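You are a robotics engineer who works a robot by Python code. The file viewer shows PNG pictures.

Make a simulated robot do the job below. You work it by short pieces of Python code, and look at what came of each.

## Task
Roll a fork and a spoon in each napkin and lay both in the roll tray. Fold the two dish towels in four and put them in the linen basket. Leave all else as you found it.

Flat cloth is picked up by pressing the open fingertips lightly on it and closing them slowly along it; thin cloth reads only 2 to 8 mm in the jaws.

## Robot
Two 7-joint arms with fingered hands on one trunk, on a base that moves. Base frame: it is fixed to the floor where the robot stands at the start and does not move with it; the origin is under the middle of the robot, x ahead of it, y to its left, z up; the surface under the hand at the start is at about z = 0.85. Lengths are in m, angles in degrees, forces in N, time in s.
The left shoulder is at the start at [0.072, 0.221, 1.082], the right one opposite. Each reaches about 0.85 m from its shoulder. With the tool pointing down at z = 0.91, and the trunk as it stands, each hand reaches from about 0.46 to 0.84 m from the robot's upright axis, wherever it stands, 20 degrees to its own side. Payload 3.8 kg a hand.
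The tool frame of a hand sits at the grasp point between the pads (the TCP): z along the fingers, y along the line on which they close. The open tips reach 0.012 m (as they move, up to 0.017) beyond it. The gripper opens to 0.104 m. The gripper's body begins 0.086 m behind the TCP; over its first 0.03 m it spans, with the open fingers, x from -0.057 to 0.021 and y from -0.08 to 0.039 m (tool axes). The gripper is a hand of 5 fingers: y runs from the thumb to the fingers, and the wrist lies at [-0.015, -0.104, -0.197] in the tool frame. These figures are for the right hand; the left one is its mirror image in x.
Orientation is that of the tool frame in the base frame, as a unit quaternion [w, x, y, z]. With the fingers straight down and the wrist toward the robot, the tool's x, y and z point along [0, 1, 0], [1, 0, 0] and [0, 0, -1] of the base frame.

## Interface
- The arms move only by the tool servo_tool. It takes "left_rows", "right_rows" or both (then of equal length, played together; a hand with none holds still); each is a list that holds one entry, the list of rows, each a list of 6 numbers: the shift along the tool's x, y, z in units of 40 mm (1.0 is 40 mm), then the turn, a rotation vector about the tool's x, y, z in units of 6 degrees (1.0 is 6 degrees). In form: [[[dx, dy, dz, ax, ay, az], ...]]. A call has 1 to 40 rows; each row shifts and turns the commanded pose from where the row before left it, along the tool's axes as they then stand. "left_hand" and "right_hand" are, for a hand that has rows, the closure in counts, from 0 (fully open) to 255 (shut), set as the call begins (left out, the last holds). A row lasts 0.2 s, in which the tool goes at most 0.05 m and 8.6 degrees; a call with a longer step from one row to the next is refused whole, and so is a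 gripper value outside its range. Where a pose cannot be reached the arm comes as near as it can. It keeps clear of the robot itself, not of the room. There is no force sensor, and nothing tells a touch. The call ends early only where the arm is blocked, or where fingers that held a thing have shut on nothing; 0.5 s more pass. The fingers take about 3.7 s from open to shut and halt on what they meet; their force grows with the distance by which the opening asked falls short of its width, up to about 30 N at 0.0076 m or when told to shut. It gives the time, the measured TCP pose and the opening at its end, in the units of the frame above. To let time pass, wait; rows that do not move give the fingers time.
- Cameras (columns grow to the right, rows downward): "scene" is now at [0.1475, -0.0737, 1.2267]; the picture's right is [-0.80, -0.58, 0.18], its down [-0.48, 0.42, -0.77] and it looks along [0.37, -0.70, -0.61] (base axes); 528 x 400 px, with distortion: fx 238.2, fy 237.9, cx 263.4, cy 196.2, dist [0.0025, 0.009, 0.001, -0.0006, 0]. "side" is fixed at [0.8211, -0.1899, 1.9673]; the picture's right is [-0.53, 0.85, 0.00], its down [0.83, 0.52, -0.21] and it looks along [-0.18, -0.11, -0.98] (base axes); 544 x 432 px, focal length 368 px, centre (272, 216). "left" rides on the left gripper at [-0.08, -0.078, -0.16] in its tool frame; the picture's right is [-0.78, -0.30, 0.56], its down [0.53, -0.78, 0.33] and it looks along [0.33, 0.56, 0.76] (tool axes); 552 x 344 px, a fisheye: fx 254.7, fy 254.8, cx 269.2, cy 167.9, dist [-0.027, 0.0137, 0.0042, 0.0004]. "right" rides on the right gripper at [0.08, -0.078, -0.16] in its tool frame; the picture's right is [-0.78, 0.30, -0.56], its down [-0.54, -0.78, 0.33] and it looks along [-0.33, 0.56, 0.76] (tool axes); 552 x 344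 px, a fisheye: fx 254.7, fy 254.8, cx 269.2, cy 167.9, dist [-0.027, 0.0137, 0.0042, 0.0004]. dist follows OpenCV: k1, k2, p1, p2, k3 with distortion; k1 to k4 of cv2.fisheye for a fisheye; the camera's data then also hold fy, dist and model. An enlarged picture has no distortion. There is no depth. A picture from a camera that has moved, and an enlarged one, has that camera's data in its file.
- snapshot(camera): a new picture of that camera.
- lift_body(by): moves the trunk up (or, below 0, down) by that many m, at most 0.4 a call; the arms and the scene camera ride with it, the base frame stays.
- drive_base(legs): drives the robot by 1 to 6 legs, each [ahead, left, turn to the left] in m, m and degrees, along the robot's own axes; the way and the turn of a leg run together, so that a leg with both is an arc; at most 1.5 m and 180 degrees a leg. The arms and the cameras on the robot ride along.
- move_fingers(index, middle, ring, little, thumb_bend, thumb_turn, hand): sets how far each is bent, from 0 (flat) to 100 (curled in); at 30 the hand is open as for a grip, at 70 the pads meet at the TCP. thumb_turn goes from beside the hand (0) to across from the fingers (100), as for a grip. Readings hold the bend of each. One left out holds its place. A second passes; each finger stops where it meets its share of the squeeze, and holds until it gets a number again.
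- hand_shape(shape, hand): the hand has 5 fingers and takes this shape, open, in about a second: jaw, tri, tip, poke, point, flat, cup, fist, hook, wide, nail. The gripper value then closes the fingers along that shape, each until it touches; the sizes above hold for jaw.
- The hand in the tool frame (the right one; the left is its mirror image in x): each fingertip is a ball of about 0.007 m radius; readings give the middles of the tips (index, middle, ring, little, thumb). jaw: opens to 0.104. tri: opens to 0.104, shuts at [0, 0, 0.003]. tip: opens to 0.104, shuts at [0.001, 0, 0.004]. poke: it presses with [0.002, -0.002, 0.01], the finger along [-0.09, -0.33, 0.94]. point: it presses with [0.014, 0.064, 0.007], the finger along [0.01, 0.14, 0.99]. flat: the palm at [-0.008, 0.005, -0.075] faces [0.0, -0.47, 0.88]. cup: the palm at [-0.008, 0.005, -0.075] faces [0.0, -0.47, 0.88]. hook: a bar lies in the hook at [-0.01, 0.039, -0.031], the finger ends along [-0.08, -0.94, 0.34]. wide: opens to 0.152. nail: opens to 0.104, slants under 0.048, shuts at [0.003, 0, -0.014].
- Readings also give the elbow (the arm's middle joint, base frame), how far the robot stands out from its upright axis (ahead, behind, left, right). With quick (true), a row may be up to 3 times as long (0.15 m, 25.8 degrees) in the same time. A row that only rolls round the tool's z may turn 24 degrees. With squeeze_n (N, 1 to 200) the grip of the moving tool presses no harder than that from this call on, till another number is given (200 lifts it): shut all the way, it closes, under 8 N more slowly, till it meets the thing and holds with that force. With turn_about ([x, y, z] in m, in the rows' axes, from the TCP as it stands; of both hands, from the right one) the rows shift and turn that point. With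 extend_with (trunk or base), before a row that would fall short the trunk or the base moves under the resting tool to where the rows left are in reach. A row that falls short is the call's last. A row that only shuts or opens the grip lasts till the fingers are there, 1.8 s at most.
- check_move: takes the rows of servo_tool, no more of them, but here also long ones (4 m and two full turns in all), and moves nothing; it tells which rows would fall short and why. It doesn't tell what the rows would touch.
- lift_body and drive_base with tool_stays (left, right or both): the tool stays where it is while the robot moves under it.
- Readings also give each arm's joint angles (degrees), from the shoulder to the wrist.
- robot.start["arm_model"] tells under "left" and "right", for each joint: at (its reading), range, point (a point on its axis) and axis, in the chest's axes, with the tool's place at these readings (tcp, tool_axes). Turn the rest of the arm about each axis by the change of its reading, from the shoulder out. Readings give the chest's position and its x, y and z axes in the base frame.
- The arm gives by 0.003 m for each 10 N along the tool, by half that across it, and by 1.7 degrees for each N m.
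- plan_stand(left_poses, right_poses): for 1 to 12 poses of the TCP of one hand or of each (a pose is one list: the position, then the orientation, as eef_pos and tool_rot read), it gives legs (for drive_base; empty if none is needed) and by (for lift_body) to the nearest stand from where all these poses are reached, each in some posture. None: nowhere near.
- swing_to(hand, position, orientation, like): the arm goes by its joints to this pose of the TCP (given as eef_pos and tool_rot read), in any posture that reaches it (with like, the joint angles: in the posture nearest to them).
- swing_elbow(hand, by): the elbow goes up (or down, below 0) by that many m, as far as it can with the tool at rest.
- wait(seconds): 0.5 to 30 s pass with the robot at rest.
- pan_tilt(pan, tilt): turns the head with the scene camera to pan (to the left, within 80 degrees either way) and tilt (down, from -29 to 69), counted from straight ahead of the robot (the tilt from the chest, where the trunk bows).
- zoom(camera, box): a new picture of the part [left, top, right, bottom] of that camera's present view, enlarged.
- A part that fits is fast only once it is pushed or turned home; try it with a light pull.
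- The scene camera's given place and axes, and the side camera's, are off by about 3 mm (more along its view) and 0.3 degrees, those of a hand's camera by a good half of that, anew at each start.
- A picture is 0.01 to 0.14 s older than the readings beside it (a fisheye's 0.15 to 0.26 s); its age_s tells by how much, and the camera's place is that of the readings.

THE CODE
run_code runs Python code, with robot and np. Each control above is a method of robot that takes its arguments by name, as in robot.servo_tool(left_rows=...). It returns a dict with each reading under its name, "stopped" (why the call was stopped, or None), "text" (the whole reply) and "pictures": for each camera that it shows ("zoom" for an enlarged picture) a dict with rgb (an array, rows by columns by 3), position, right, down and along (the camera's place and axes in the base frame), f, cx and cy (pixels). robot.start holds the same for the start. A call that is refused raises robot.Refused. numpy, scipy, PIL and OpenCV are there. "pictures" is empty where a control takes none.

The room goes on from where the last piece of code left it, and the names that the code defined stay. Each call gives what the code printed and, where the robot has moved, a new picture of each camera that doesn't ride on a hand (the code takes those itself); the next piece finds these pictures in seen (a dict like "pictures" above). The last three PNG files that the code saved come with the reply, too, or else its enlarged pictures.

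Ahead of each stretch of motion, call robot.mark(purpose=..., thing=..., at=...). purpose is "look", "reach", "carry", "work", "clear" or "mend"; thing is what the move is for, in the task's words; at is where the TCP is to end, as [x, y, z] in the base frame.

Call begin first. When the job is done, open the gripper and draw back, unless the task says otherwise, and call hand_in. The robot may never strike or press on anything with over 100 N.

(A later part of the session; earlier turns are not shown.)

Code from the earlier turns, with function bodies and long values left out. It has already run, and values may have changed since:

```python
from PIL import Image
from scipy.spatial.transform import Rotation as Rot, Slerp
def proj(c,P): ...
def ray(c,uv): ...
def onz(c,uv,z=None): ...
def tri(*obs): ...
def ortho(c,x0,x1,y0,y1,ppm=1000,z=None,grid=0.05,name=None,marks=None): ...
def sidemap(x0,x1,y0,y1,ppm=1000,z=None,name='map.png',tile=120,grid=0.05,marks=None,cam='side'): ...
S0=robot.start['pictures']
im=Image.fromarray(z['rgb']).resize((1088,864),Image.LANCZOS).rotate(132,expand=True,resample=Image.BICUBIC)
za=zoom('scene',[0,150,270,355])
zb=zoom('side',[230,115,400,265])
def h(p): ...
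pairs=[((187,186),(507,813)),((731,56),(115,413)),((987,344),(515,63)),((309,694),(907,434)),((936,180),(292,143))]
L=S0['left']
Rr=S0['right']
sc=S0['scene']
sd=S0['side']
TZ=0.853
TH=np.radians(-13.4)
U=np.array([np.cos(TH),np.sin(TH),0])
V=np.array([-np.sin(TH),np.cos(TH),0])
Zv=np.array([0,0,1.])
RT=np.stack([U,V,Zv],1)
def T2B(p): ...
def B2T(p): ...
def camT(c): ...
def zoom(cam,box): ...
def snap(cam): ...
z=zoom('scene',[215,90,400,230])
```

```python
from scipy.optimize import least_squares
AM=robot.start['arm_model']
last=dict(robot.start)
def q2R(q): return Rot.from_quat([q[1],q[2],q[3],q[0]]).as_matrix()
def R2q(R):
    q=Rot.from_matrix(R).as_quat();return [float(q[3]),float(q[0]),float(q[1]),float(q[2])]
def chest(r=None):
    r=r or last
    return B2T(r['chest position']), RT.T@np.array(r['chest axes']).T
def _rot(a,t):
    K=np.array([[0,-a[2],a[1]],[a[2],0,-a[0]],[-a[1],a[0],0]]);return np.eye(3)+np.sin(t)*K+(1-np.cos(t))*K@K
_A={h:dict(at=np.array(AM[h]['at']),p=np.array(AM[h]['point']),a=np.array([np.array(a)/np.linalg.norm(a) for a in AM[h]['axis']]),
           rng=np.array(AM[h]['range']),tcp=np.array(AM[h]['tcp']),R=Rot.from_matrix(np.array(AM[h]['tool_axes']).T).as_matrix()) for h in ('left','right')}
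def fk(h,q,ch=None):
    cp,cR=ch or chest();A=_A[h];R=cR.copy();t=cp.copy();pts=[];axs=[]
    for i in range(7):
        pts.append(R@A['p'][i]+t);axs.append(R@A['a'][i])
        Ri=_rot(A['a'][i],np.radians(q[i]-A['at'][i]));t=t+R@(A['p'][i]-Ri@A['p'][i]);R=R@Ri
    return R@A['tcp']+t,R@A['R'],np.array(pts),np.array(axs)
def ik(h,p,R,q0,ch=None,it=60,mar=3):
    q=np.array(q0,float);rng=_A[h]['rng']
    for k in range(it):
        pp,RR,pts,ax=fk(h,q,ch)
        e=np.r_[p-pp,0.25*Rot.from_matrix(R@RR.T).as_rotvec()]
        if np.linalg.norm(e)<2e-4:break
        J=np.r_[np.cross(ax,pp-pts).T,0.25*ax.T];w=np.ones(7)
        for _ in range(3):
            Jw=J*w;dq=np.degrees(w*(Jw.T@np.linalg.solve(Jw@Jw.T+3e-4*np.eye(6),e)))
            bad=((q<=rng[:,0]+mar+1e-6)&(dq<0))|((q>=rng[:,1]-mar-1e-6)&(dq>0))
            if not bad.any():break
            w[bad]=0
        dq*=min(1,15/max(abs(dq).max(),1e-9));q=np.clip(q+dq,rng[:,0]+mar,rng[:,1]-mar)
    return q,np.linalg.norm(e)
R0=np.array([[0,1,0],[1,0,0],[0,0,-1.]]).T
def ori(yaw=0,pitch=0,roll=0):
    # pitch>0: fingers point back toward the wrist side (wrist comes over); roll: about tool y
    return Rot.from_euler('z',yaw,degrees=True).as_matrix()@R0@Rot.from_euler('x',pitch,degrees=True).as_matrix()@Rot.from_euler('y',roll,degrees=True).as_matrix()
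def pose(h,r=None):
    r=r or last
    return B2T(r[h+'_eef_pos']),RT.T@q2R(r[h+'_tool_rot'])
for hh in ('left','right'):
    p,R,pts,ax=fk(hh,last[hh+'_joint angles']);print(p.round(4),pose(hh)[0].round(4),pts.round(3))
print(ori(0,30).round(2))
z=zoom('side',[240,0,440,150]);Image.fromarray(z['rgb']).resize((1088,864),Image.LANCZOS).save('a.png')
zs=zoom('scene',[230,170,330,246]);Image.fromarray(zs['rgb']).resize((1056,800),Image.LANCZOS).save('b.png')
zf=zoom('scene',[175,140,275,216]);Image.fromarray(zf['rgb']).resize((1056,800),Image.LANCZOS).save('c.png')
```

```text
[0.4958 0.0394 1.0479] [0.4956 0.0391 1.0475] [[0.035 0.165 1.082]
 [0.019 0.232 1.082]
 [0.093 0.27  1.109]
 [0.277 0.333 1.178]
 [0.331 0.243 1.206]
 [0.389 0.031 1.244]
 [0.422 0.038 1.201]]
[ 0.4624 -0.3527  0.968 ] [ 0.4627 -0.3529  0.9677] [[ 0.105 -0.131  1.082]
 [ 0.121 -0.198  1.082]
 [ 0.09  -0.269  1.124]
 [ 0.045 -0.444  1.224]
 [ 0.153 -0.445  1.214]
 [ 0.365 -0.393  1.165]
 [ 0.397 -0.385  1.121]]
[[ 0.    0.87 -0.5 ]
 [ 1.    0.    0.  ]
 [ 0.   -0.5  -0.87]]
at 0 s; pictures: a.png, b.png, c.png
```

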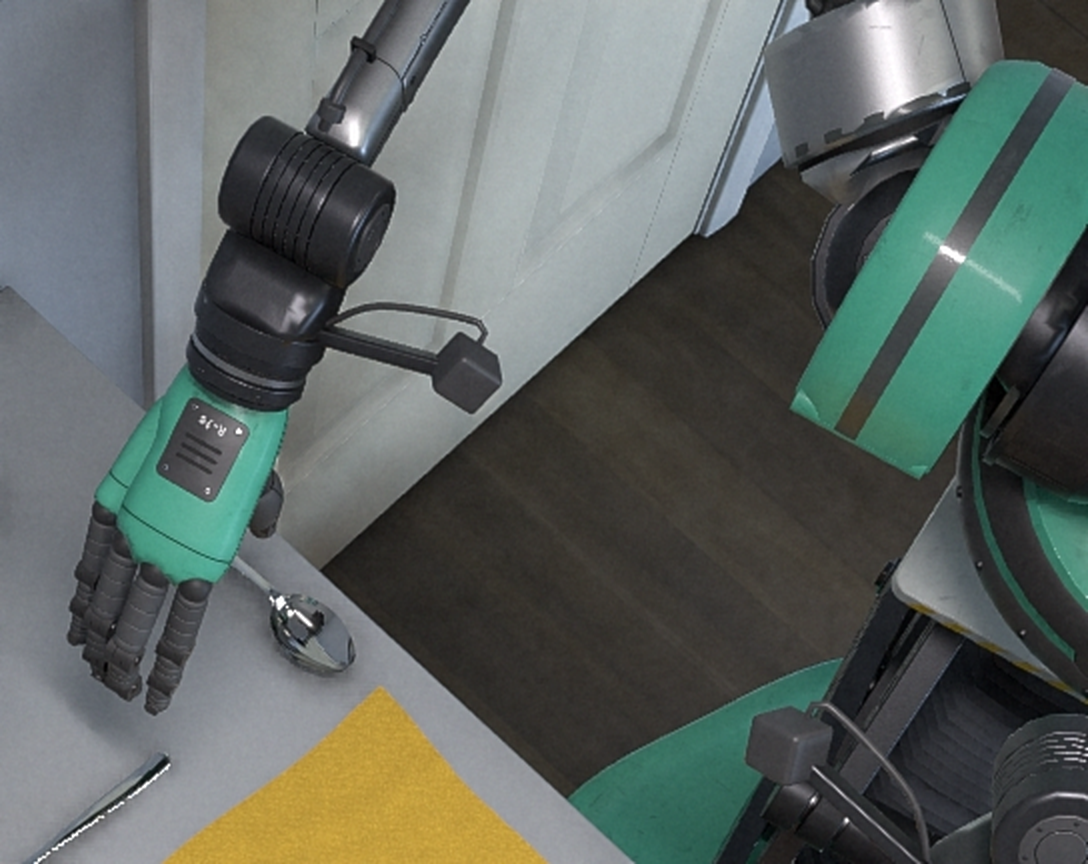

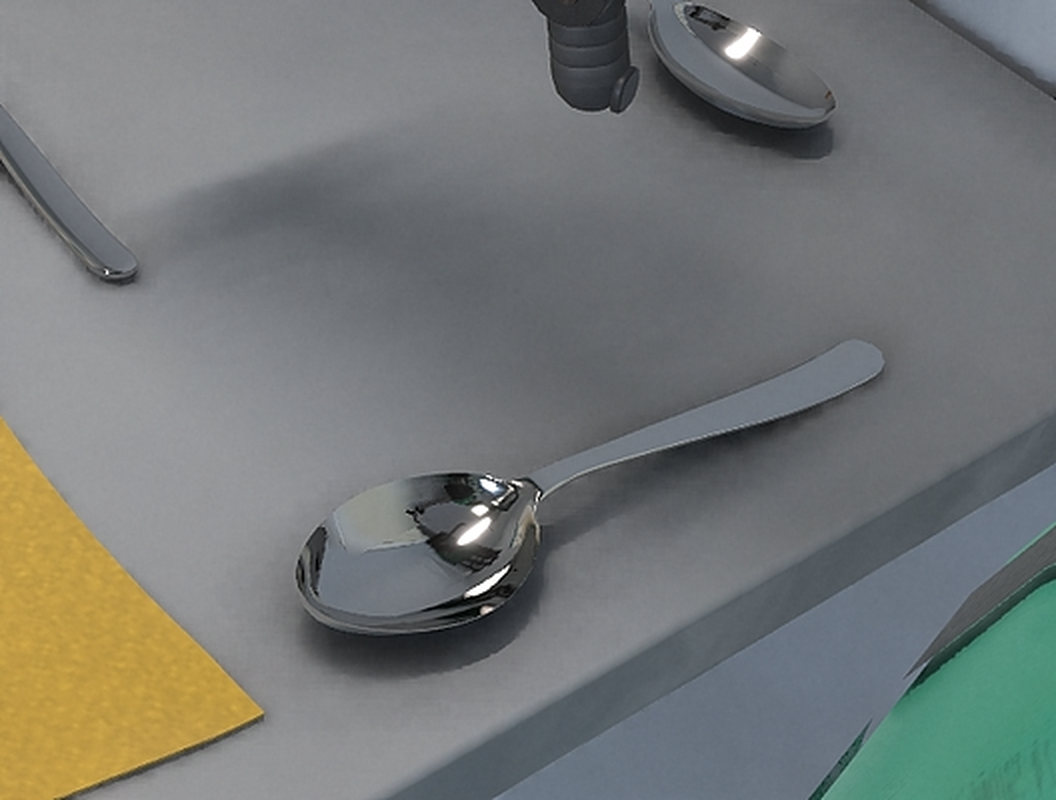

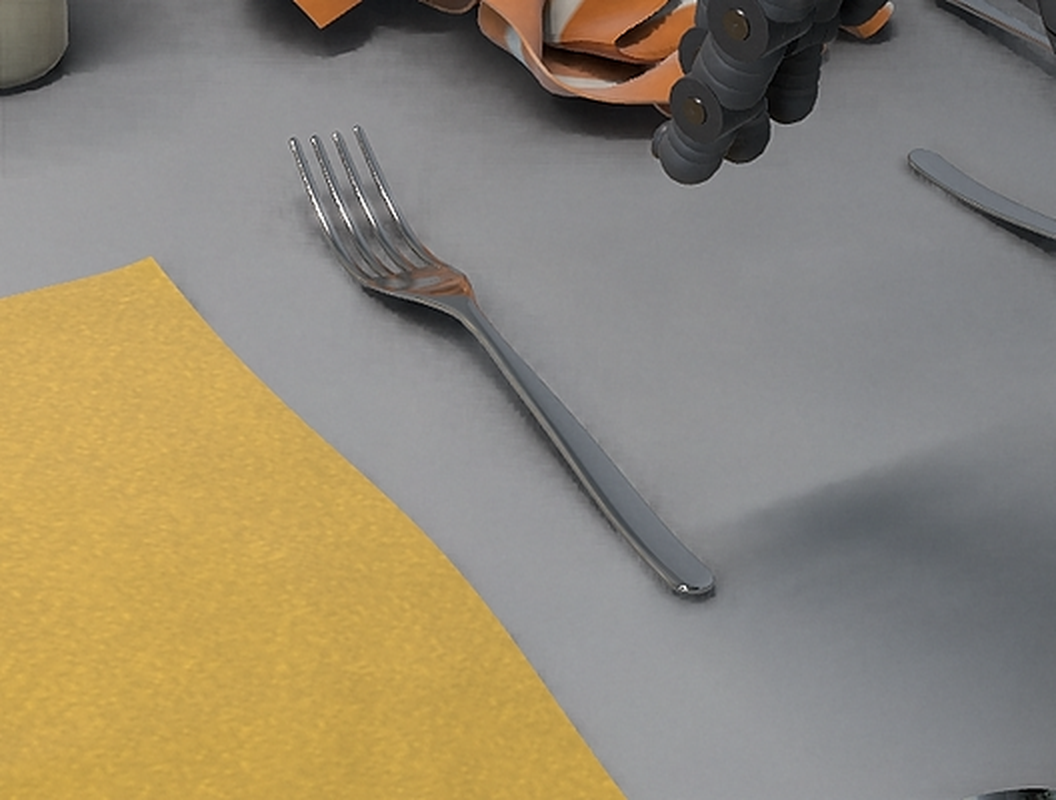

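```python
zz=zoom('side',[215,100,310,176]);Image.fromarray(zz['rgb']).resize((1088,864),Image.LANCZOS).save('a.png')
print(zz['rgb'].shape)
def pT(u,v,z): return proj(zz,[u,v,z])[0]
# triangulate via approximate table-frame points seen in the top view
sdc=camT(S0['side'])
def tri_map(c,uv,pt):
    return tri((c,h(uv)),(sdc,proj(sdc,[pt[0],pt[1],TZ])[0]))
print('spoon neck',tri_map(zs,(537,487),(0.3825,-0.377)))
print('spoon tip',tri_map(zs,(298,590),(0.384,-0.313)))
print('spoon end',onz(zs,h((882,355)),0.858),onz(zs,h((882,355)),0.863))
print('fork neck',tri_map(zf,(472,318),(0.612,-0.357)))
print('fork end',tri_map(zf,(700,588),(0.502,-0.350)))
print('fork tine',tri_map(zf,(293,138),(0.693,-0.355)))
print('napkin corner',tri_map(zs,(264,714),(0.378,-0.293)),tri_map(zf,(151,257),(0.683,-0.301)))
qR=np.array(last['right_joint angles']);qL=np.array(last['left_joint angles'])
def ikpath(hh,poses,q,ch=None,show=True):
    p0,Ra,_,_=fk(hh,q,ch);out=[]
    for p,R in poses:
        p=np.array(p,float);s=Slerp([0,1],Rot.from_matrix([Ra,R]));worst=0
        for t in np.linspace(0,1,9)[1:]:
            q,e=ik(hh,p0+(p-p0)*t,s(t).as_matrix(),q,ch);worst=max(worst,e)
        if show: print(p.round(3),'err %.4f worst %.4f'%(e,worst),q.round(0),'elbow',fk(hh,q,ch)[2][3].round(2))
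        p0,Ra=p,R;out.append((q,e))
    return out
_=ikpath('right',[([0.383,-0.40,0.868],ori(0)),([0.466,-0.15,0.87],ori(0)),([0.59,-0.355,0.868],ori(-90)),([0.466,-0.15,0.87],ori(0)),([0.53,-0.55,0.868],ori(-85)),([0.466,0.2,0.87],ori(0)),([0.675,-0.62,0.868],ori(-90,-20)),([0.466,0.2,0.87],ori(0,-20))],qR)
```

```text
(432, 544, 3)
spoon neck (array([ 0.38934301, -0.37154121,  0.870758  ]), array([0.0008, 0.0008]))
spoon tip (array([ 0.3919315 , -0.30724843,  0.87190547]), array([0.0003, 0.0003]))
spoon end [ 0.38686131 -0.49543305  0.858     ] [ 0.38379246 -0.48922309  0.863     ]
fork neck (array([ 0.61382298, -0.35443158,  0.86409057]), array([0.0012, 0.0012]))
fork end (array([ 0.50320788, -0.34858107,  0.85676359]), array([0.0001, 0.0001]))
fork tine (array([ 0.69552767, -0.3489664 ,  0.87486043]), array([0.0011, 0.0011]))
napkin corner (array([ 0.3796055 , -0.29165141,  0.85638801]), array([0.0004, 0.0004])) (array([ 0.68318099, -0.30096298,  0.8565079 ]), array([0.001, 0.001]))
[ 0.383 -0.4    0.868] err 0.0019 worst 0.0019 [ 94. 144. -90. 140.  83. -45.  13.] elbow [-0.04 -0.44  1.12]
[ 0.466 -0.15   0.87 ] err 0.0173 worst 0.0364 [ 145.   81. -135.  141.   57.  -74.   78.] elbow [ 0.25 -0.46  1.11]
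[ 0.59  -0.355  0.868] err 0.0001 worst 0.0064 [ 137.   66. -136.   97.   73.  -99.  129.] elbow [ 0.3  -0.42  1.14]
[ 0.466 -0.15   0.87 ] err 0.0173 worst 0.0173 [ 153.   79. -144.  141.   58.  -72.   79.] elbow [ 0.25 -0.46  1.12]
[ 0.53  -0.55   0.868] err 0.0000 worst 0.0136 [ 160.  104. -140.   96.   42. -100.   90.] elbow [ 0.18 -0.48  1.03]
[0.466 0.2   0.87 ] err 0.0000 worst 0.0000 [ 126.    2. -114.   98.   75.  -76.  112.] elbow [ 0.38 -0.12  1.19]
[ 0.675 -0.62   0.868] err 0.0002 worst 0.0002 [ 117.   55. -140.   42.   65.  -73.  101.] elbow [ 0.35 -0.38  1.1 ]
[0.466 0.2   0.87 ] err 0.0000 worst 0.0001 [ 121.   -1. -113.  104.   52.  -92.  124.] elbow [ 0.39 -0.1   1.16]
at 0 s; pictures: a.png
```

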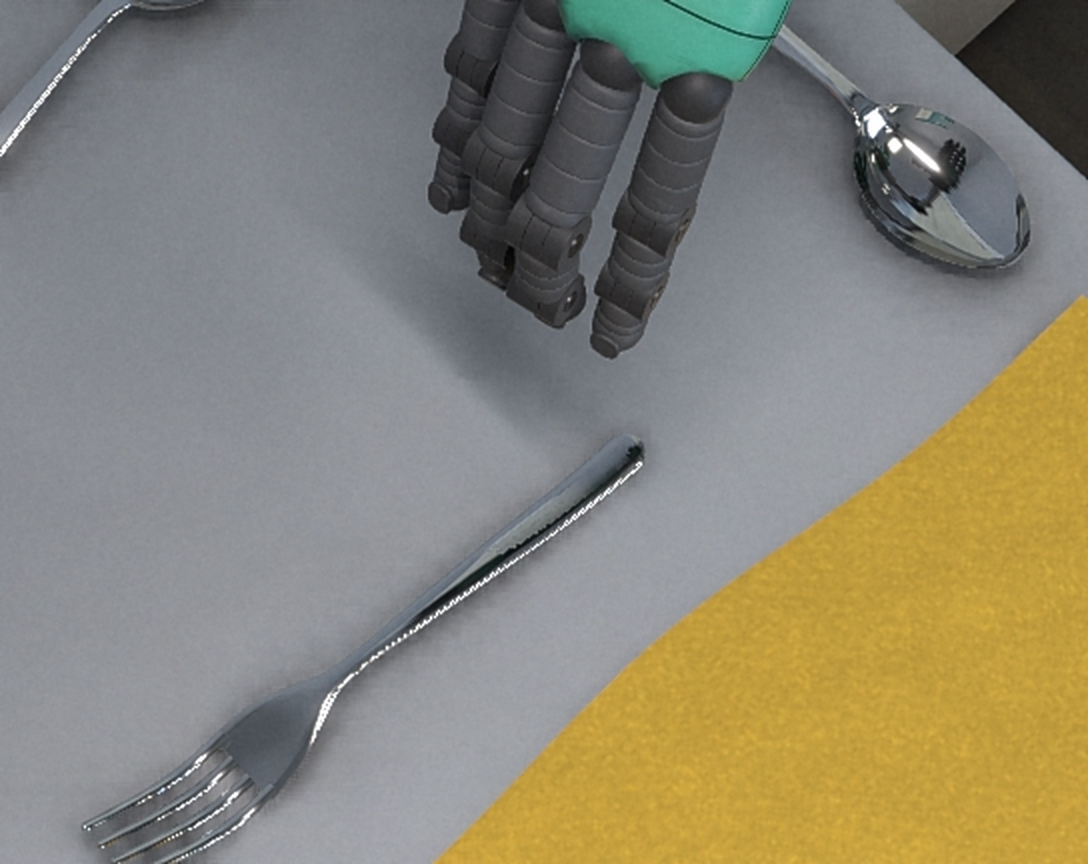

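```python
def PB(p,R): return [float(x) for x in T2B(p)]+R2q(RT@R)
ps=[([0.388,-0.395,0.868],ori(0)),([0.47,-0.15,0.87],ori(0)),([0.59,-0.355,0.868],ori(-90)),([0.53,-0.55,0.868],ori(-85)),([0.47,0.2,0.87],ori(0)),([0.675,-0.62,0.868],ori(-90,-20)),([0.47,-0.15,0.88],ori(0,-20))]
print(robot.plan_stand(right_poses=[PB(*p) for p in ps])['text'])
print(robot.plan_stand(right_poses=[PB(*p) for p in ps[:-1]])['text'])
cp,cR=chest()
def chest_at(u,v,hd,dz=0):
    # predicted chest for base at (u,v) heading hd in the table frame
    c0=np.array(last['chest position']);x,y,t=last['robot x, y, heading']
    Rb=Rot.from_euler('z',t,degrees=True).as_matrix()
    cl=Rb.T@(c0-[x,y,0]);Rl=Rb.T@np.array(last['chest axes']).T
    Rn=Rot.from_euler('z',hd,degrees=True).as_matrix()
    return Rn@cl+[u,v,dz],Rn@Rl
for st in [(0,0,13.4,0.1),(0,0,13.4,0.15),(0,0,0,0.0),(0,-0.05,0,0.08),(0,-0.1,0,0.1)]:
    print(st);_=ikpath('right',ps,qR,chest_at(*st))
```

```text
legs: [[0.15, -0.075, 0.0]]
by: 0.2
legs: [[0.15, -0.075, 0.0]]
by: 0.2
(0, 0, 13.4, 0.1)
[ 0.388 -0.395  0.868] err 0.0001 worst 0.0002 [ 68. 131. -97. 136.  45. -19.  51.] elbow [ 0.04 -0.47  1.28]
[ 0.47 -0.15  0.87] err 0.0000 worst 0.0126 [  98.   81. -111.  139.   31.  -68.   87.] elbow [ 0.26 -0.46  1.17]
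[ 0.59  -0.355  0.868] err 0.0000 worst 0.0000 [  98.   68. -103.   92.   59.  -97.  131.] elbow [ 0.31 -0.42  1.16]
[ 0.53  -0.55   0.868] err 0.0000 worst 0.0000 [  99.   94. -105.   92.   52.  -79.  107.] elbow [ 0.2  -0.48  1.17]
[0.47 0.2  0.87] err 0.0000 worst 0.0002 [  95.    6. -101.   93.   45.  -88.  106.] elbow [ 0.4  -0.13  1.14]
[ 0.675 -0.62   0.868] err 0.0002 worst 0.0002 [  88.   49. -109.   24.   52.  -67.  100.] elbow [ 0.36 -0.35  1.12]
[ 0.47 -0.15  0.88] err 0.0231 worst 0.0231 [ 106.   76. -133.  141.   -3.  -74.  109.] elbow [ 0.27 -0.45  1.17]
(0, 0, 13.4, 0.15)
[ 0.388 -0.395  0.868] err 0.0001 worst 0.0002 [  78.  125. -111.  131.   30.  -20.   59.] elbow [ 0.05 -0.48  1.28]
[ 0.47 -0.15  0.87] err 0.0000 worst 0.0001 [  96.   76. -119.  134.   23.  -64.   95.] elbow [ 0.27 -0.45  1.21]
[ 0.59  -0.355  0.868] err 0.0001 worst 0.0001 [  95.   65. -108.   88.   59.  -90.  134.] elbow [ 0.32 -0.41  1.2 ]
[ 0.53  -0.55   0.868] err 0.0000 worst 0.0000 [  95.   89. -111.   88.   52.  -72.  112.] elbow [ 0.22 -0.48  1.22]
[0.47 0.2  0.87] err 0.0000 worst 0.0000 [  91.    4. -105.   89.   42.  -83.  108.] elbow [ 0.4  -0.13  1.16]
[ 0.675 -0.62   0.868] err 0.0099 worst 0.0099 [  79.   39. -114.    6.   63.  -59.   98.] elbow [ 0.37 -0.31  1.12]
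[ 0.47 -0.15  0.88] err 0.3048 worst 0.3048 [  41.  -12. -144.    5.    3.  -87.  147.] elbow [ 0.21 -0.1   0.97]
(0, 0, 0, 0.0)
[ 0.388 -0.395  0.868] err 0.0001 worst 0.0002 [ 38. 131. -48. 137.  80. -21.  39.] elbow [ 0.01 -0.46  1.25]
[ 0.47 -0.15  0.87] err 0.0000 worst 0.0019 [ 49.  46. -37. 133.  35. -99.  54.] elbow [ 0.22 -0.42  0.92]
[ 0.59  -0.355  0.868] err 0.0001 worst 0.0002 [  95.   47.  -82.   83.   53. -112.  118.] elbow [ 0.29 -0.42  1.06]
[ 0.53  -0.55   0.868] err 0.0000 worst 0.0000 [ 94.  74. -82.  87.  51. -95.  97.] elbow [ 0.18 -0.49  1.07]
[0.47 0.2  0.87] err 0.0000 worst 0.0002 [ 97. -10. -88.  83.  48. -93.  91.] elbow [ 0.35 -0.14  1.06]
[ 0.675 -0.62   0.868] err 0.0121 worst 0.0121 [ 96.  23. -94.   5.  39. -69.  84.] elbow [ 0.35 -0.31  1.05]
[ 0.47 -0.15  0.88] err 0.2986 worst 0.2986 [ 106.  -14. -101.    5.   82.  -84.   22.] elbow [ 0.35 -0.12  1.09]
(0, -0.05, 0, 0.08)
[ 0.388 -0.395  0.868] err 0.0000 worst 0.0002 [ 40. 111. -57. 140.  41. -34.  66.] elbow [ 0.05 -0.55  1.24]
[ 0.47 -0.15  0.87] err 0.0000 worst 0.0008 [ 52.  44. -57. 128.  24. -90.  64.] elbow [ 0.23 -0.46  1.  ]
[ 0.59  -0.355  0.868] err 0.0001 worst 0.0002 [  80.   39.  -72.   80.   41. -112.  122.] elbow [ 0.3  -0.43  1.07]
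[ 0.53  -0.55   0.868] err 0.0000 worst 0.0000 [ 74.  69. -70.  90.  44. -94. 106.] elbow [ 0.19 -0.53  1.11]
[0.47 0.2  0.87] err 0.0028 worst 0.0028 [ 85. -20. -90.  67.  35. -87.  88.] elbow [ 0.32 -0.14  1.08]
[ 0.675 -0.62   0.868] err 0.0089 worst 0.0089 [ 88.  20. -86.   7.  30. -70.  94.] elbow [ 0.35 -0.35  1.09]
[ 0.47 -0.15  0.88] err 0.2817 worst 0.2817 [ 92. -20. -90.   5.  60. -73.  35.] elbow [ 0.33 -0.14  1.11]
(0, -0.1, 0, 0.1)
[ 0.388 -0.395  0.868] err 0.0057 worst 0.0099 [ 36. 100. -53. 141.  33. -45.  72.] elbow [ 0.08 -0.61  1.21]
[ 0.47 -0.15  0.87] err 0.0000 worst 0.0058 [ 52.  34. -62. 122.  18. -93.  66.] elbow [ 0.25 -0.46  0.99]
[ 0.59  -0.355  0.868] err 0.0000 worst 0.0002 [  80.   32.  -76.   77.   43. -112.  128.] elbow [ 0.32 -0.45  1.09]
[ 0.53  -0.55   0.868] err 0.0000 worst 0.0000 [ 75.  65. -75.  94.  44. -97. 114.] elbow [ 0.21 -0.57  1.12]
[0.47 0.2  0.87] err 0.0537 worst 0.0537 [ 77. -20. -86.  64.  26. -86.  87.] elbow [ 0.31 -0.2   1.07]
[ 0.675 -0.62   0.868] err 0.0025 worst 0.0025 [ 86.  18. -76.  11.  20. -76.  98.] elbow [ 0.35 -0.38  1.1 ]
[ 0.47 -0.15  0.88] err 0.0001 worst 0.0001 [ 74.  41. -94. 129.   1. -88.  93.] elbow [ 0.28 -0.49  1.06]
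at 0 s; pictures: scene, side
```

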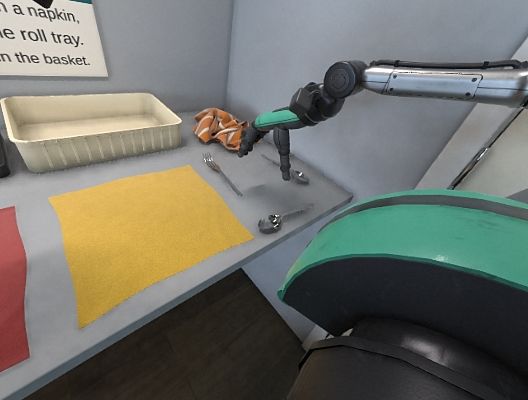

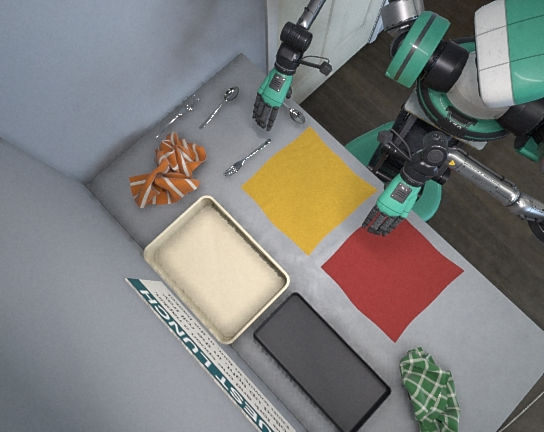

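```python
from scipy.interpolate import CubicHermiteSpline, PchipInterpolator
def eul(R):
    # R = Rz(yaw) R0 Rx(pitch) Ry(roll)
    a=Rot.from_matrix(R0.T@R).as_euler('ZXY',degrees=True)
    return np.array([-a[0],a[1],a[2]])
assert np.allclose(eul(ori(20,-15,7)),[20,-15,7])
cmd={}
def sync(hs=('left','right')):
    for hh in hs:
        p,R=pose(hh);cmd[hh]=np.r_[p,eul(R)]
sync()
def upd(r):
    for k,v in r.items():
        if k not in('pictures',): last[k]=v
    if r.get('stopped'): print('STOPPED:',r['stopped'])
    return r
def st(hs=('left','right')):
    for hh in hs:
        p,R=pose(hh)
        print(hh,'t=%.1f'%last['time'],p.round(4),eul(R).round(1),'d',((p-cmd[hh][:3])*1000).round(1),'open',last[hh+'_opening'],last[hh+'_shape'],'q',np.round(last[hh+'_joint angles']).astype(int),'elb',B2T(last[hh+'_elbow']).round(2))
def tips(hh):
    p,R=pose(hh);return p+np.array(last[hh+'_fingertips'])@R.T
def _full(w,prev):
    o=prev.copy()
    for i,x in enumerate(w):
        if x is not None:o[i]=x
    return o
def mkpath(W,ns):
    t=np.r_[0,np.cumsum(ns)].astype(float);W=np.array(W)
    if len(W)>2: d=PchipInterpolator(t,W).derivative()(t)
    else: d=np.zeros_like(W)
    d[0]=0.4*(W[1]-W[0])/ns[0];d[-1]=0.25*(W[-1]-W[-2])/ns[-1]
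    return CubicHermiteSpline(t,W,d)(np.arange(t[-1]+1))
def torows(P):
    rows=[]
    for a,b in zip(P[:-1],P[1:]):
        Ra=ori(*a[3:]);Rb=ori(*b[3:])
        rows.append([float(x) for x in np.r_[Ra.T@(b[:3]-a[:3])/0.04,np.degrees(Rot.from_matrix(Ra.T@Rb).as_rotvec())/6]])
    return rows
def plan(L=None,R=None,v=0.032,w=6,ns=None):
    Ws={}
    for hh,wp in (('left',L),('right',R)):
        if wp is None: continue
        W=[cmd[hh].copy()]
        for x in wp: W.append(_full(x,W[-1]))
        Ws[hh]=W
    n=max(len(W) for W in Ws.values())-1
    for W in Ws.values():
        while len(W)<n+1: W.append(W[-1].copy())
    vs=v if hasattr(v,'__len__') else [v]*n
    if ns is None:
        ns=[]
        for i in range(n):
            k=1
            for W in Ws.values():
                ang=np.degrees(Rot.from_matrix(ori(*W[i][3:]).T@ori(*W[i+1][3:])).magnitude())
                k=max(k,np.linalg.norm(W[i+1][:3]-W[i][:3])/vs[i],ang/w)
            ns.append(int(np.ceil(k-0.15)))
    ns=list(ns)
    while True:
        Ps={hh:mkpath(W,ns) for hh,W in Ws.items()};rows={hh:torows(P) for hh,P in Ps.items()}
        bad=None
        for rr in rows.values():
            a=np.array(rr);b=np.where((np.linalg.norm(a[:,:3],axis=1)>1.22)|(np.linalg.norm(a[:,3:],axis=1)>1.40))[0]
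            if len(b):bad=b[0]
        if bad is None:break
        ns[int(np.searchsorted(np.cumsum(ns),bad,side='right'))]+=1
    return Ps,rows
def chk(L=None,R=None,**k):
    Ps,rows=plan(L,R,**k);print('rows',len(next(iter(rows.values()))))
    print(robot.check_move(**{hh+'_rows':[rr[:40]] for hh,rr in rows.items()})['text'][:900])
def go(L=None,R=None,lh=None,rh=None,v=0.032,w=6,ns=None,hold=0,quiet=False,**kw):
    Ps,rows=plan(L,R,v,w,ns)
    for hh in rows: rows[hh]+= [[0.]*6]*hold
    N=len(next(iter(rows.values())))
    for i in range(0,N,40):
        a={hh+'_rows':[rr[i:i+40]] for hh,rr in rows.items()}
        if i==0:
            if lh is not None:a['left_hand']=int(lh)
            if rh is not None:a['right_hand']=int(rh)
        r=upd(robot.servo_tool(**a,**kw))
        if r.get('stopped'):
            sync(tuple(rows));st(tuple(rows));print(r['text'][:400]);return r
    for hh in Ps: cmd[hh]=Ps[hh][-1].copy()
    if not quiet: st(tuple(rows))
    return r
def mark(p,thing,at): robot.mark(purpose=p,thing=thing,at=[float(x) for x in T2B(np.array(at,float)[:3])])
def save(c,name,s=2):
    a=c['rgb'];Image.fromarray(a).resize((int(a.shape[1]*s),int(a.shape[0]*s)),Image.LANCZOS).save(name)
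mark('reach','spoon',[0.388,-0.395,0.90])
r=upd(robot.lift_body(by=0.1,tool_stays='right'));sync();st();print(r['text'])
```

```text
left t=2.2 [0.4955 0.0393 1.1468] [13.4 -0.2 -0.5] d [0. 0. 0.] open 0.1037 jaw q [  92    6  -60   92   47 -110   68] elb [0.27 0.29 1.19]
right t=2.2 [ 0.4631 -0.3531  0.9667] [13.6  0.2  0.5] d [0. 0. 0.] open 0.1037 jaw q [ 40 123 -57 126  94 -25  16] elb [ 0.08 -0.47  1.32]
time: 2.2
left_eef_pos: [0.4911, -0.0766, 1.1468]
left_tool_rot: [0.004, 0.707, 0.707, -0.002]
left_opening: 0.1037
left_shape: jaw
left_bend: [30.0, 30.0, 30.0, 30.0, 30.0, 97.0]
left_fingertips: [[-0.0056, 0.0579, 0.0033], [0.0107, 0.0592, 0.0044], [0.0272, 0.0593, 0.0], [0.0428, 0.057, -0.0187], [-0.0004, -0.0598, 0.0021]]
left_joint angles: [91.5, 5.5, -60.5, 92.3, 47.1, -109.6, 68.1]
left_elbow: [0.3312, 0.2241, 1.186]
right_eef_pos: [0.3687, -0.4508, 0.9667]
right_tool_rot: [-0.004, 0.706, 0.708, 0.002]
right_opening: 0.1037
right_shape: jaw
right_bend: [30.0, 30.0, 30.0, 30.0, 30.0, 97.0]
right_fingertips: [[0.0059, 0.0585, 0.0032], [-0.0109, 0.059, 0.004], [-0.0281, 0.0596, 0.0005], [-0.0433, 0.057, -0.019], [-0.0001, -0.0592, 0.0022]]
right_joint angles: [40.3, 123.1, -56.9, 125.9, 93.6, -25.2, 15.6]
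right_elbow: [-0.0279, -0.4791, 1.315]
trunk travel left (down, up): [-0.267, 0.189]
robot x, y, heading: [0.0013, 0.001, 0.1]
stands out: [0.57, 0.32, 0.3, 0.54]
chest position: [-0.002, -0.0002, 1.1954]
chest axes: [[0.9954, 0.0001, -0.0956], [-0.0001, 1.0, 0.0002], [0.0956, -0.0002, 0.9954]]
head pan, tilt: [-54.8, 31.1]
at 2 s; pictures: scene, side
```

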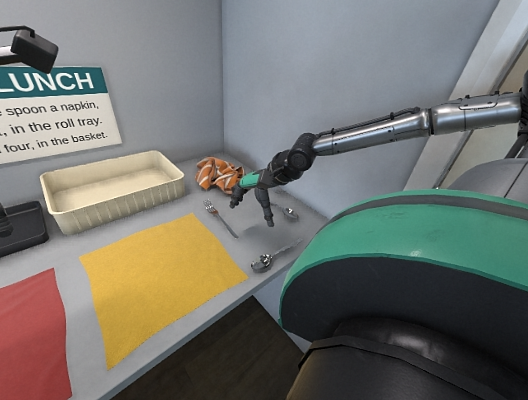

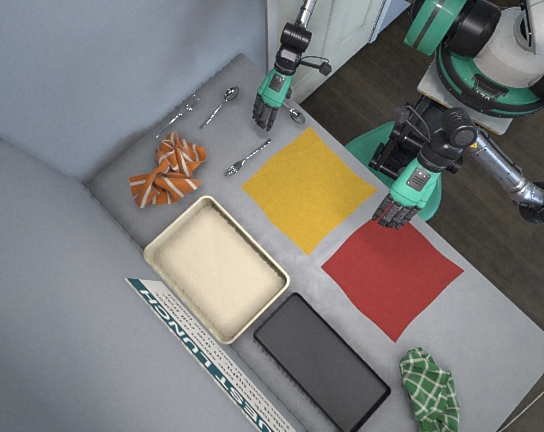

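```python
mark('reach','spoon',[0.3885,-0.395,0.87])
r=upd(robot.hand_shape(shape='tri',hand='right'));print(last['right_fingertips'],last['right_bend'])
go(L=[[0.47,0.48,1.03,0,0,0]],R=[[0.3885,-0.395,0.905,-1.8,0,0]],rh=175,v=0.035)
print(last['right_fingertips'],last['right_bend'])
c=snap('right');save(c,'a.png')
z=zoom('scene',[215,205,335,296]);save(z,'b.png')
z2=zoom('side',[235,50,335,130]);save(z2,'c.png')
```

```text
[[0.0081, 0.0576, 0.0027], [-0.0092, 0.0594, 0.0048], [-0.0248, -0.0085, -0.0511], [-0.0369, -0.0088, -0.0558], [0.0005, -0.0595, 0.002]] [31.0, 30.0, 93.0, 92.0, 30.0, 97.0]
left t=6.2 [0.4694 0.4808 1.0316] [ 0.2 -0.1 -0.1] d [-0.6  0.8  1.6] open 0.1037 jaw q [ 68  68 -49  94  76 -68   8] elb [0.05 0.51 1.15]
right t=6.2 [ 0.3879 -0.3944  0.906 ] [-1.6 -0.1 -0.1] d [-0.6  0.6  1. ] open 0.0325 tri q [ 52 129 -83 135  51 -22  55] elb [ 0.03 -0.47  1.31]
[[0.008, 0.0238, 0.004], [-0.0081, 0.0222, 0.004], [-0.0246, -0.0071, -0.055], [-0.0364, -0.008, -0.0618], [0.0, -0.0234, 0.0028]] [57.0, 58.0, 95.0, 96.0, 57.0, 100.0]
at 6 s; pictures: scene, side, a.png, b.png, c.png
```

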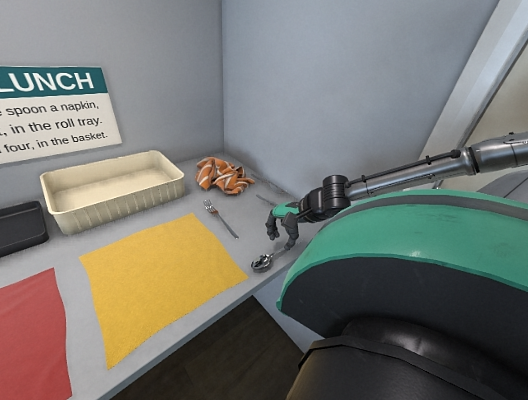

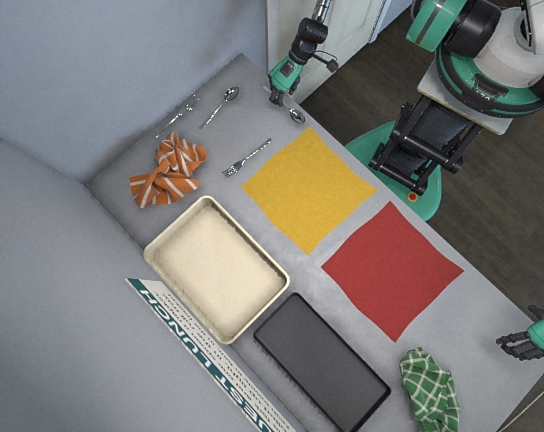

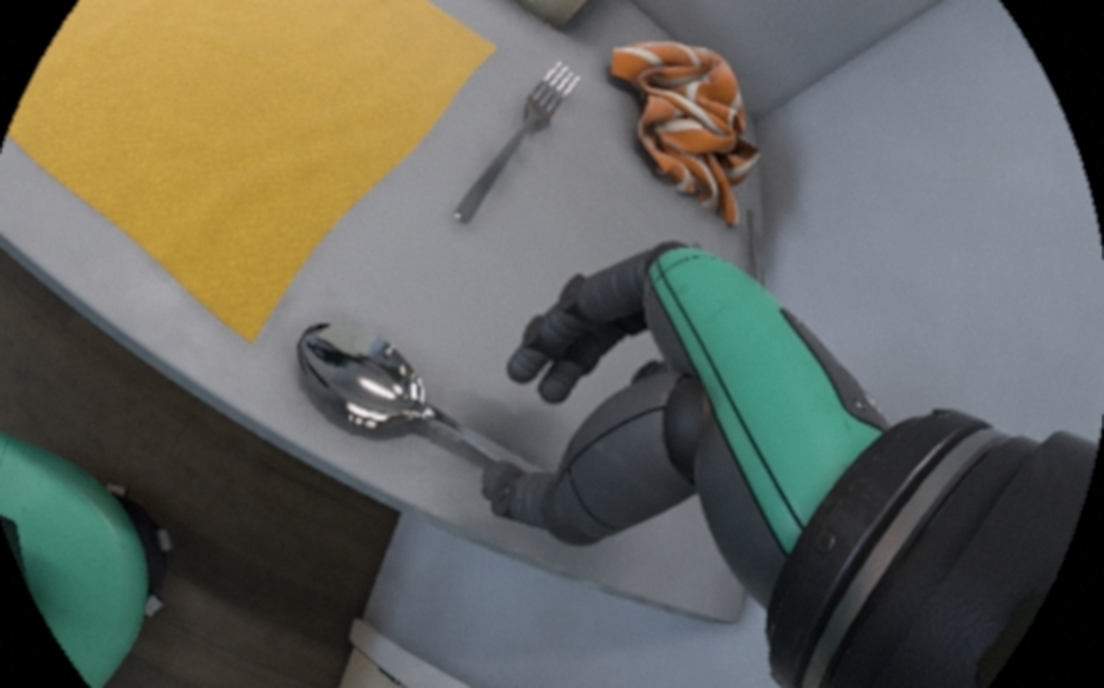

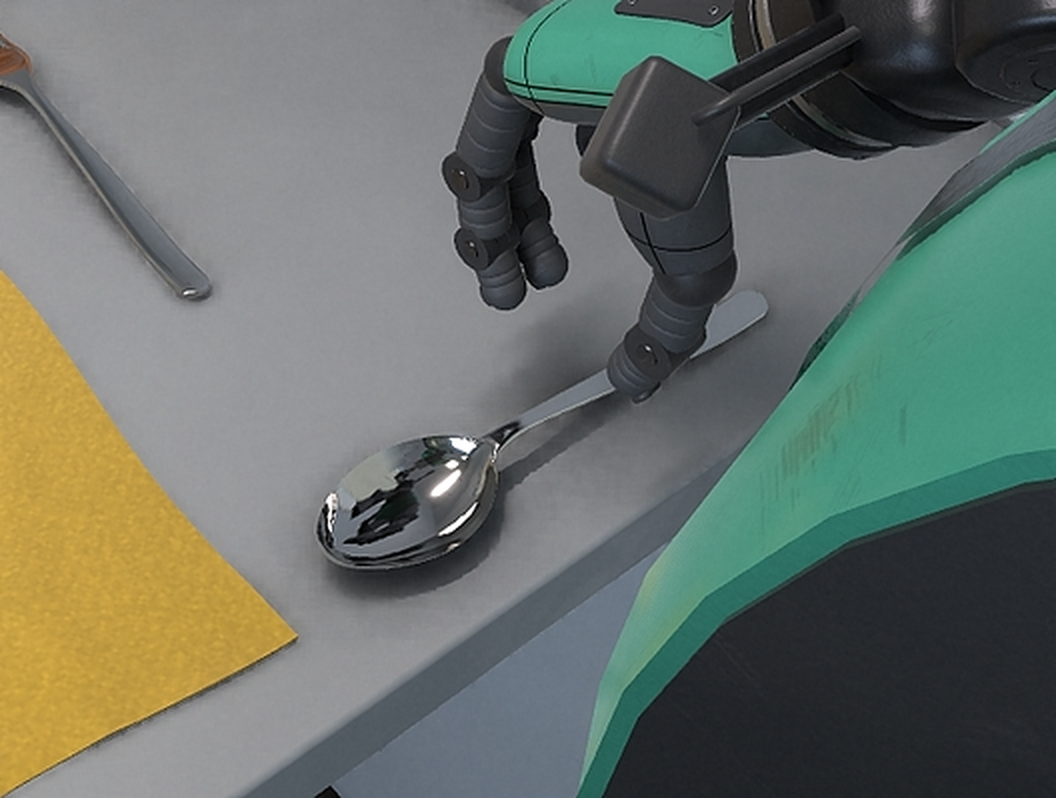

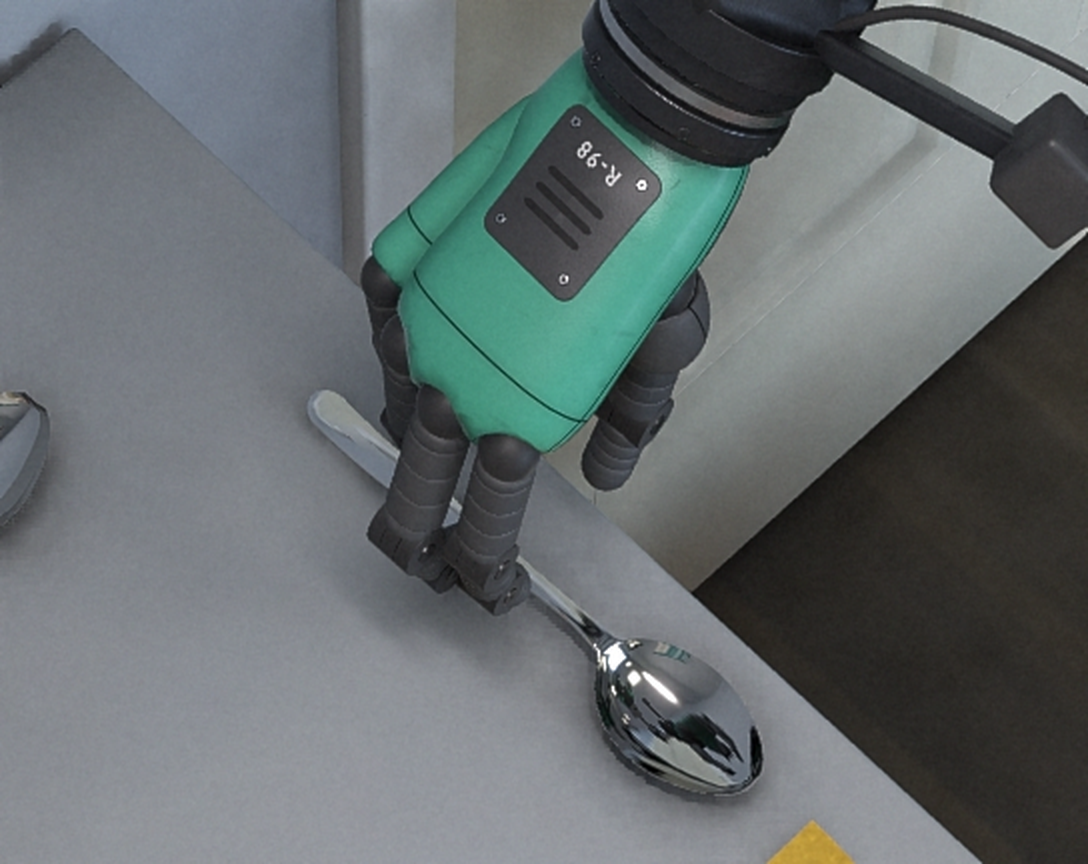

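```python
print(tips('right').round(4))
print('thumb',tri((z,h((634,370))),(z2,h((608,464)))))
print('thumb proj',proj(z,tips('right')[[0,1,4]])*2, proj(z2,tips('right')[[4]])*2, proj(c,tips('right')[[0,1,4]])*2)
print('neck',tri((z,h((494,440))),(z2,h((607,645)))),tri((z,h((494,440))),(c,h((428,412)))),tri((z2,h((607,645))),(c,h((428,412)))))
print('end',tri((z,h((757,301))),(z2,h((318,400)))))
print('napkin',tri((z,h((298,638))),(z2,h((813,820)))),tri((z,h((298,638))),(c,h((252,343)))),onz(c,h((252,343)),0.856))
```

```text
[[ 0.4119 -0.3871  0.902 ]
 [ 0.4099 -0.4032  0.902 ]
 [ 0.38   -0.4188  0.961 ]
 [ 0.3788 -0.4305  0.9678]
 [ 0.3645 -0.3938  0.9032]]
thumb (array([ 0.36374958, -0.39842246,  0.90858796]), array([0.0002, 0.0002]))
thumb proj [[487.78931221 306.48040015]
 [531.27155702 287.46275008]
 [617.36436193 388.68119125]] [[615.90676585 484.7967019 ]] [[526.10744516 370.85350967]
 [555.49329707 393.82550988]
 [505.52299088 485.02861607]]
neck (array([ 0.38987707, -0.37095027,  0.8738207 ]), array([0.0015, 0.0015])) (array([ 0.37852825, -0.35865681,  0.89390344]), array([0.0007, 0.0007])) (array([ 0.38910695, -0.36776682,  0.87007681]), array([0.0028, 0.0028]))
end (array([ 0.38980848, -0.49505956,  0.85830327]), array([0.0003, 0.0003]))
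napkin (array([ 0.3801045 , -0.291436  ,  0.85808165]), array([0.0005, 0.0005])) (array([ 0.37534874, -0.28716879,  0.86761792]), array([0.0005, 0.0005])) [ 0.37963804 -0.28549018  0.856     ]
at 6 s; pictures: none, as the robot has not moved
```

```python
go(R=[[0.390,-0.392,0.8635]],v=0.012)
mark('carry','spoon',[0.468,-0.145,0.87])
go(R=[[]],rh=255,ns=[6],squeeze_n=10)
print(last['right_fingertips'],last['right_bend'])
z=zoom('scene',[215,205,335,296]);save(z,'b.png')
go(R=[[None,None,0.895]],v=0.008)
c=snap('right');save(c,'a.png')
z=zoom('scene',[215,205,335,296]);save(z,'c.png')
```

```text
right t=7.4 [ 0.3894 -0.3924  0.8647] [-1.6 -0.1 -0.1] d [-0.6 -0.4  1.2] open 0.0325 tri q [ 60 123 -94 132  38 -23  62] elb [ 0.04 -0.49  1.27]
right t=10.5 [ 0.3894 -0.3922  0.8647] [-1.6 -0.1 -0.1] d [-0.6 -0.2  1.2] open 0.0002 tri q [ 60 123 -94 132  38 -24  62] elb [ 0.04 -0.49  1.27]
[[0.0077, 0.0022, 0.0032], [-0.0096, 0.0036, 0.0017], [-0.0247, -0.0069, -0.0638], [-0.0374, -0.0076, -0.0696], [-0.0004, -0.0049, 0.0011]] [71.0, 71.0, 100.0, 100.0, 69.0, 100.0]
right t=11.8 [ 0.3891 -0.392   0.8963] [-1.6 -0.1 -0.1] d [-0.9  0.   1.3] open 0.0 tri q [ 54 128 -86 135  47 -22  57] elb [ 0.03 -0.47  1.3 ]
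at 12 s; pictures: scene, side, b.png, a.png, c.png
```

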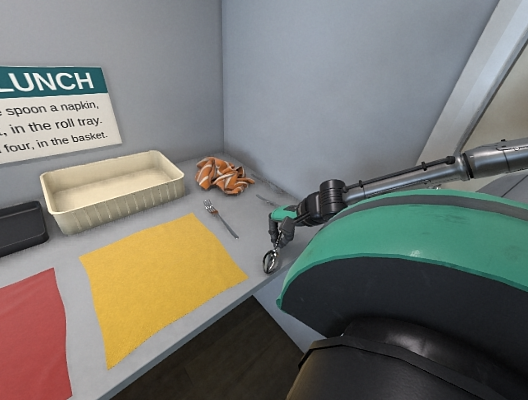

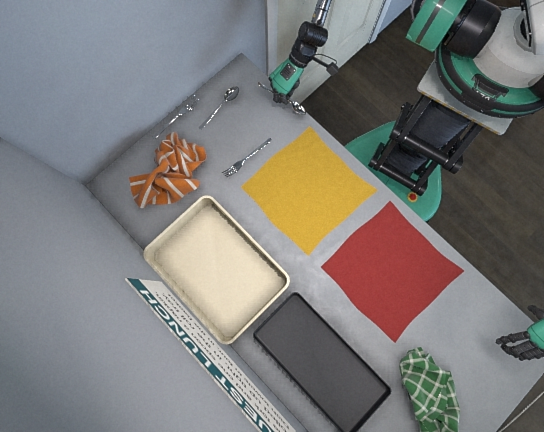

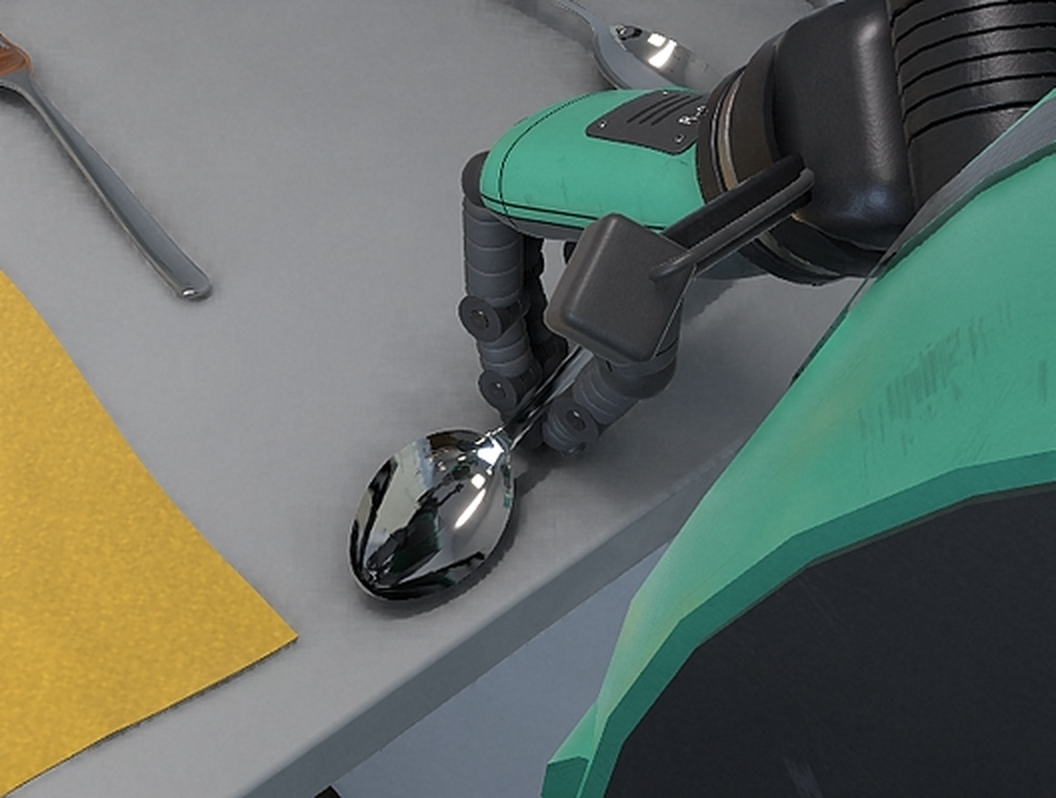

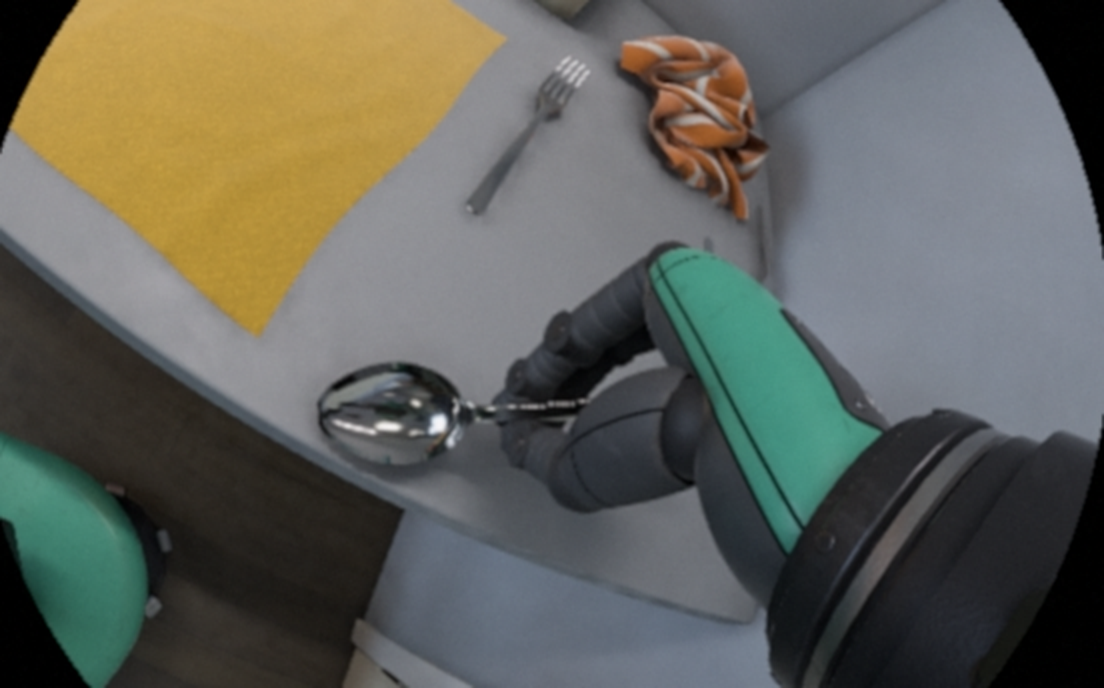

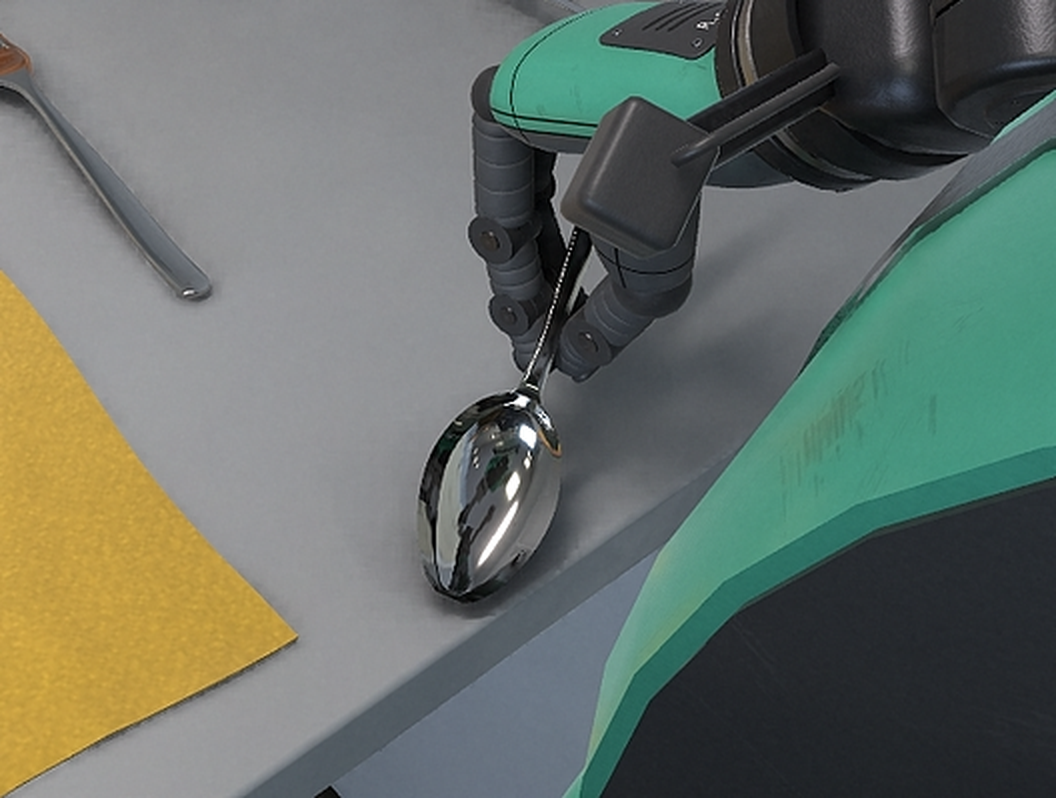

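```python
z2=zoom('side',[240,60,330,132]);save(z2,'a.png')
c2=zoom('right',[140,140,320,260]);save(c2,'b.png')
print(last['right_fingertips'],last['right_bend'])
```

```text
[[0.0077, 0.0022, 0.0032], [-0.0096, 0.0036, 0.0017], [-0.0257, -0.0038, -0.0659], [-0.0372, -0.0059, -0.0715], [-0.0004, -0.0049, 0.0011]] [71.0, 71.0, 100.0, 100.0, 69.0, 100.0]
at 12 s; pictures: a.png, b.png
```

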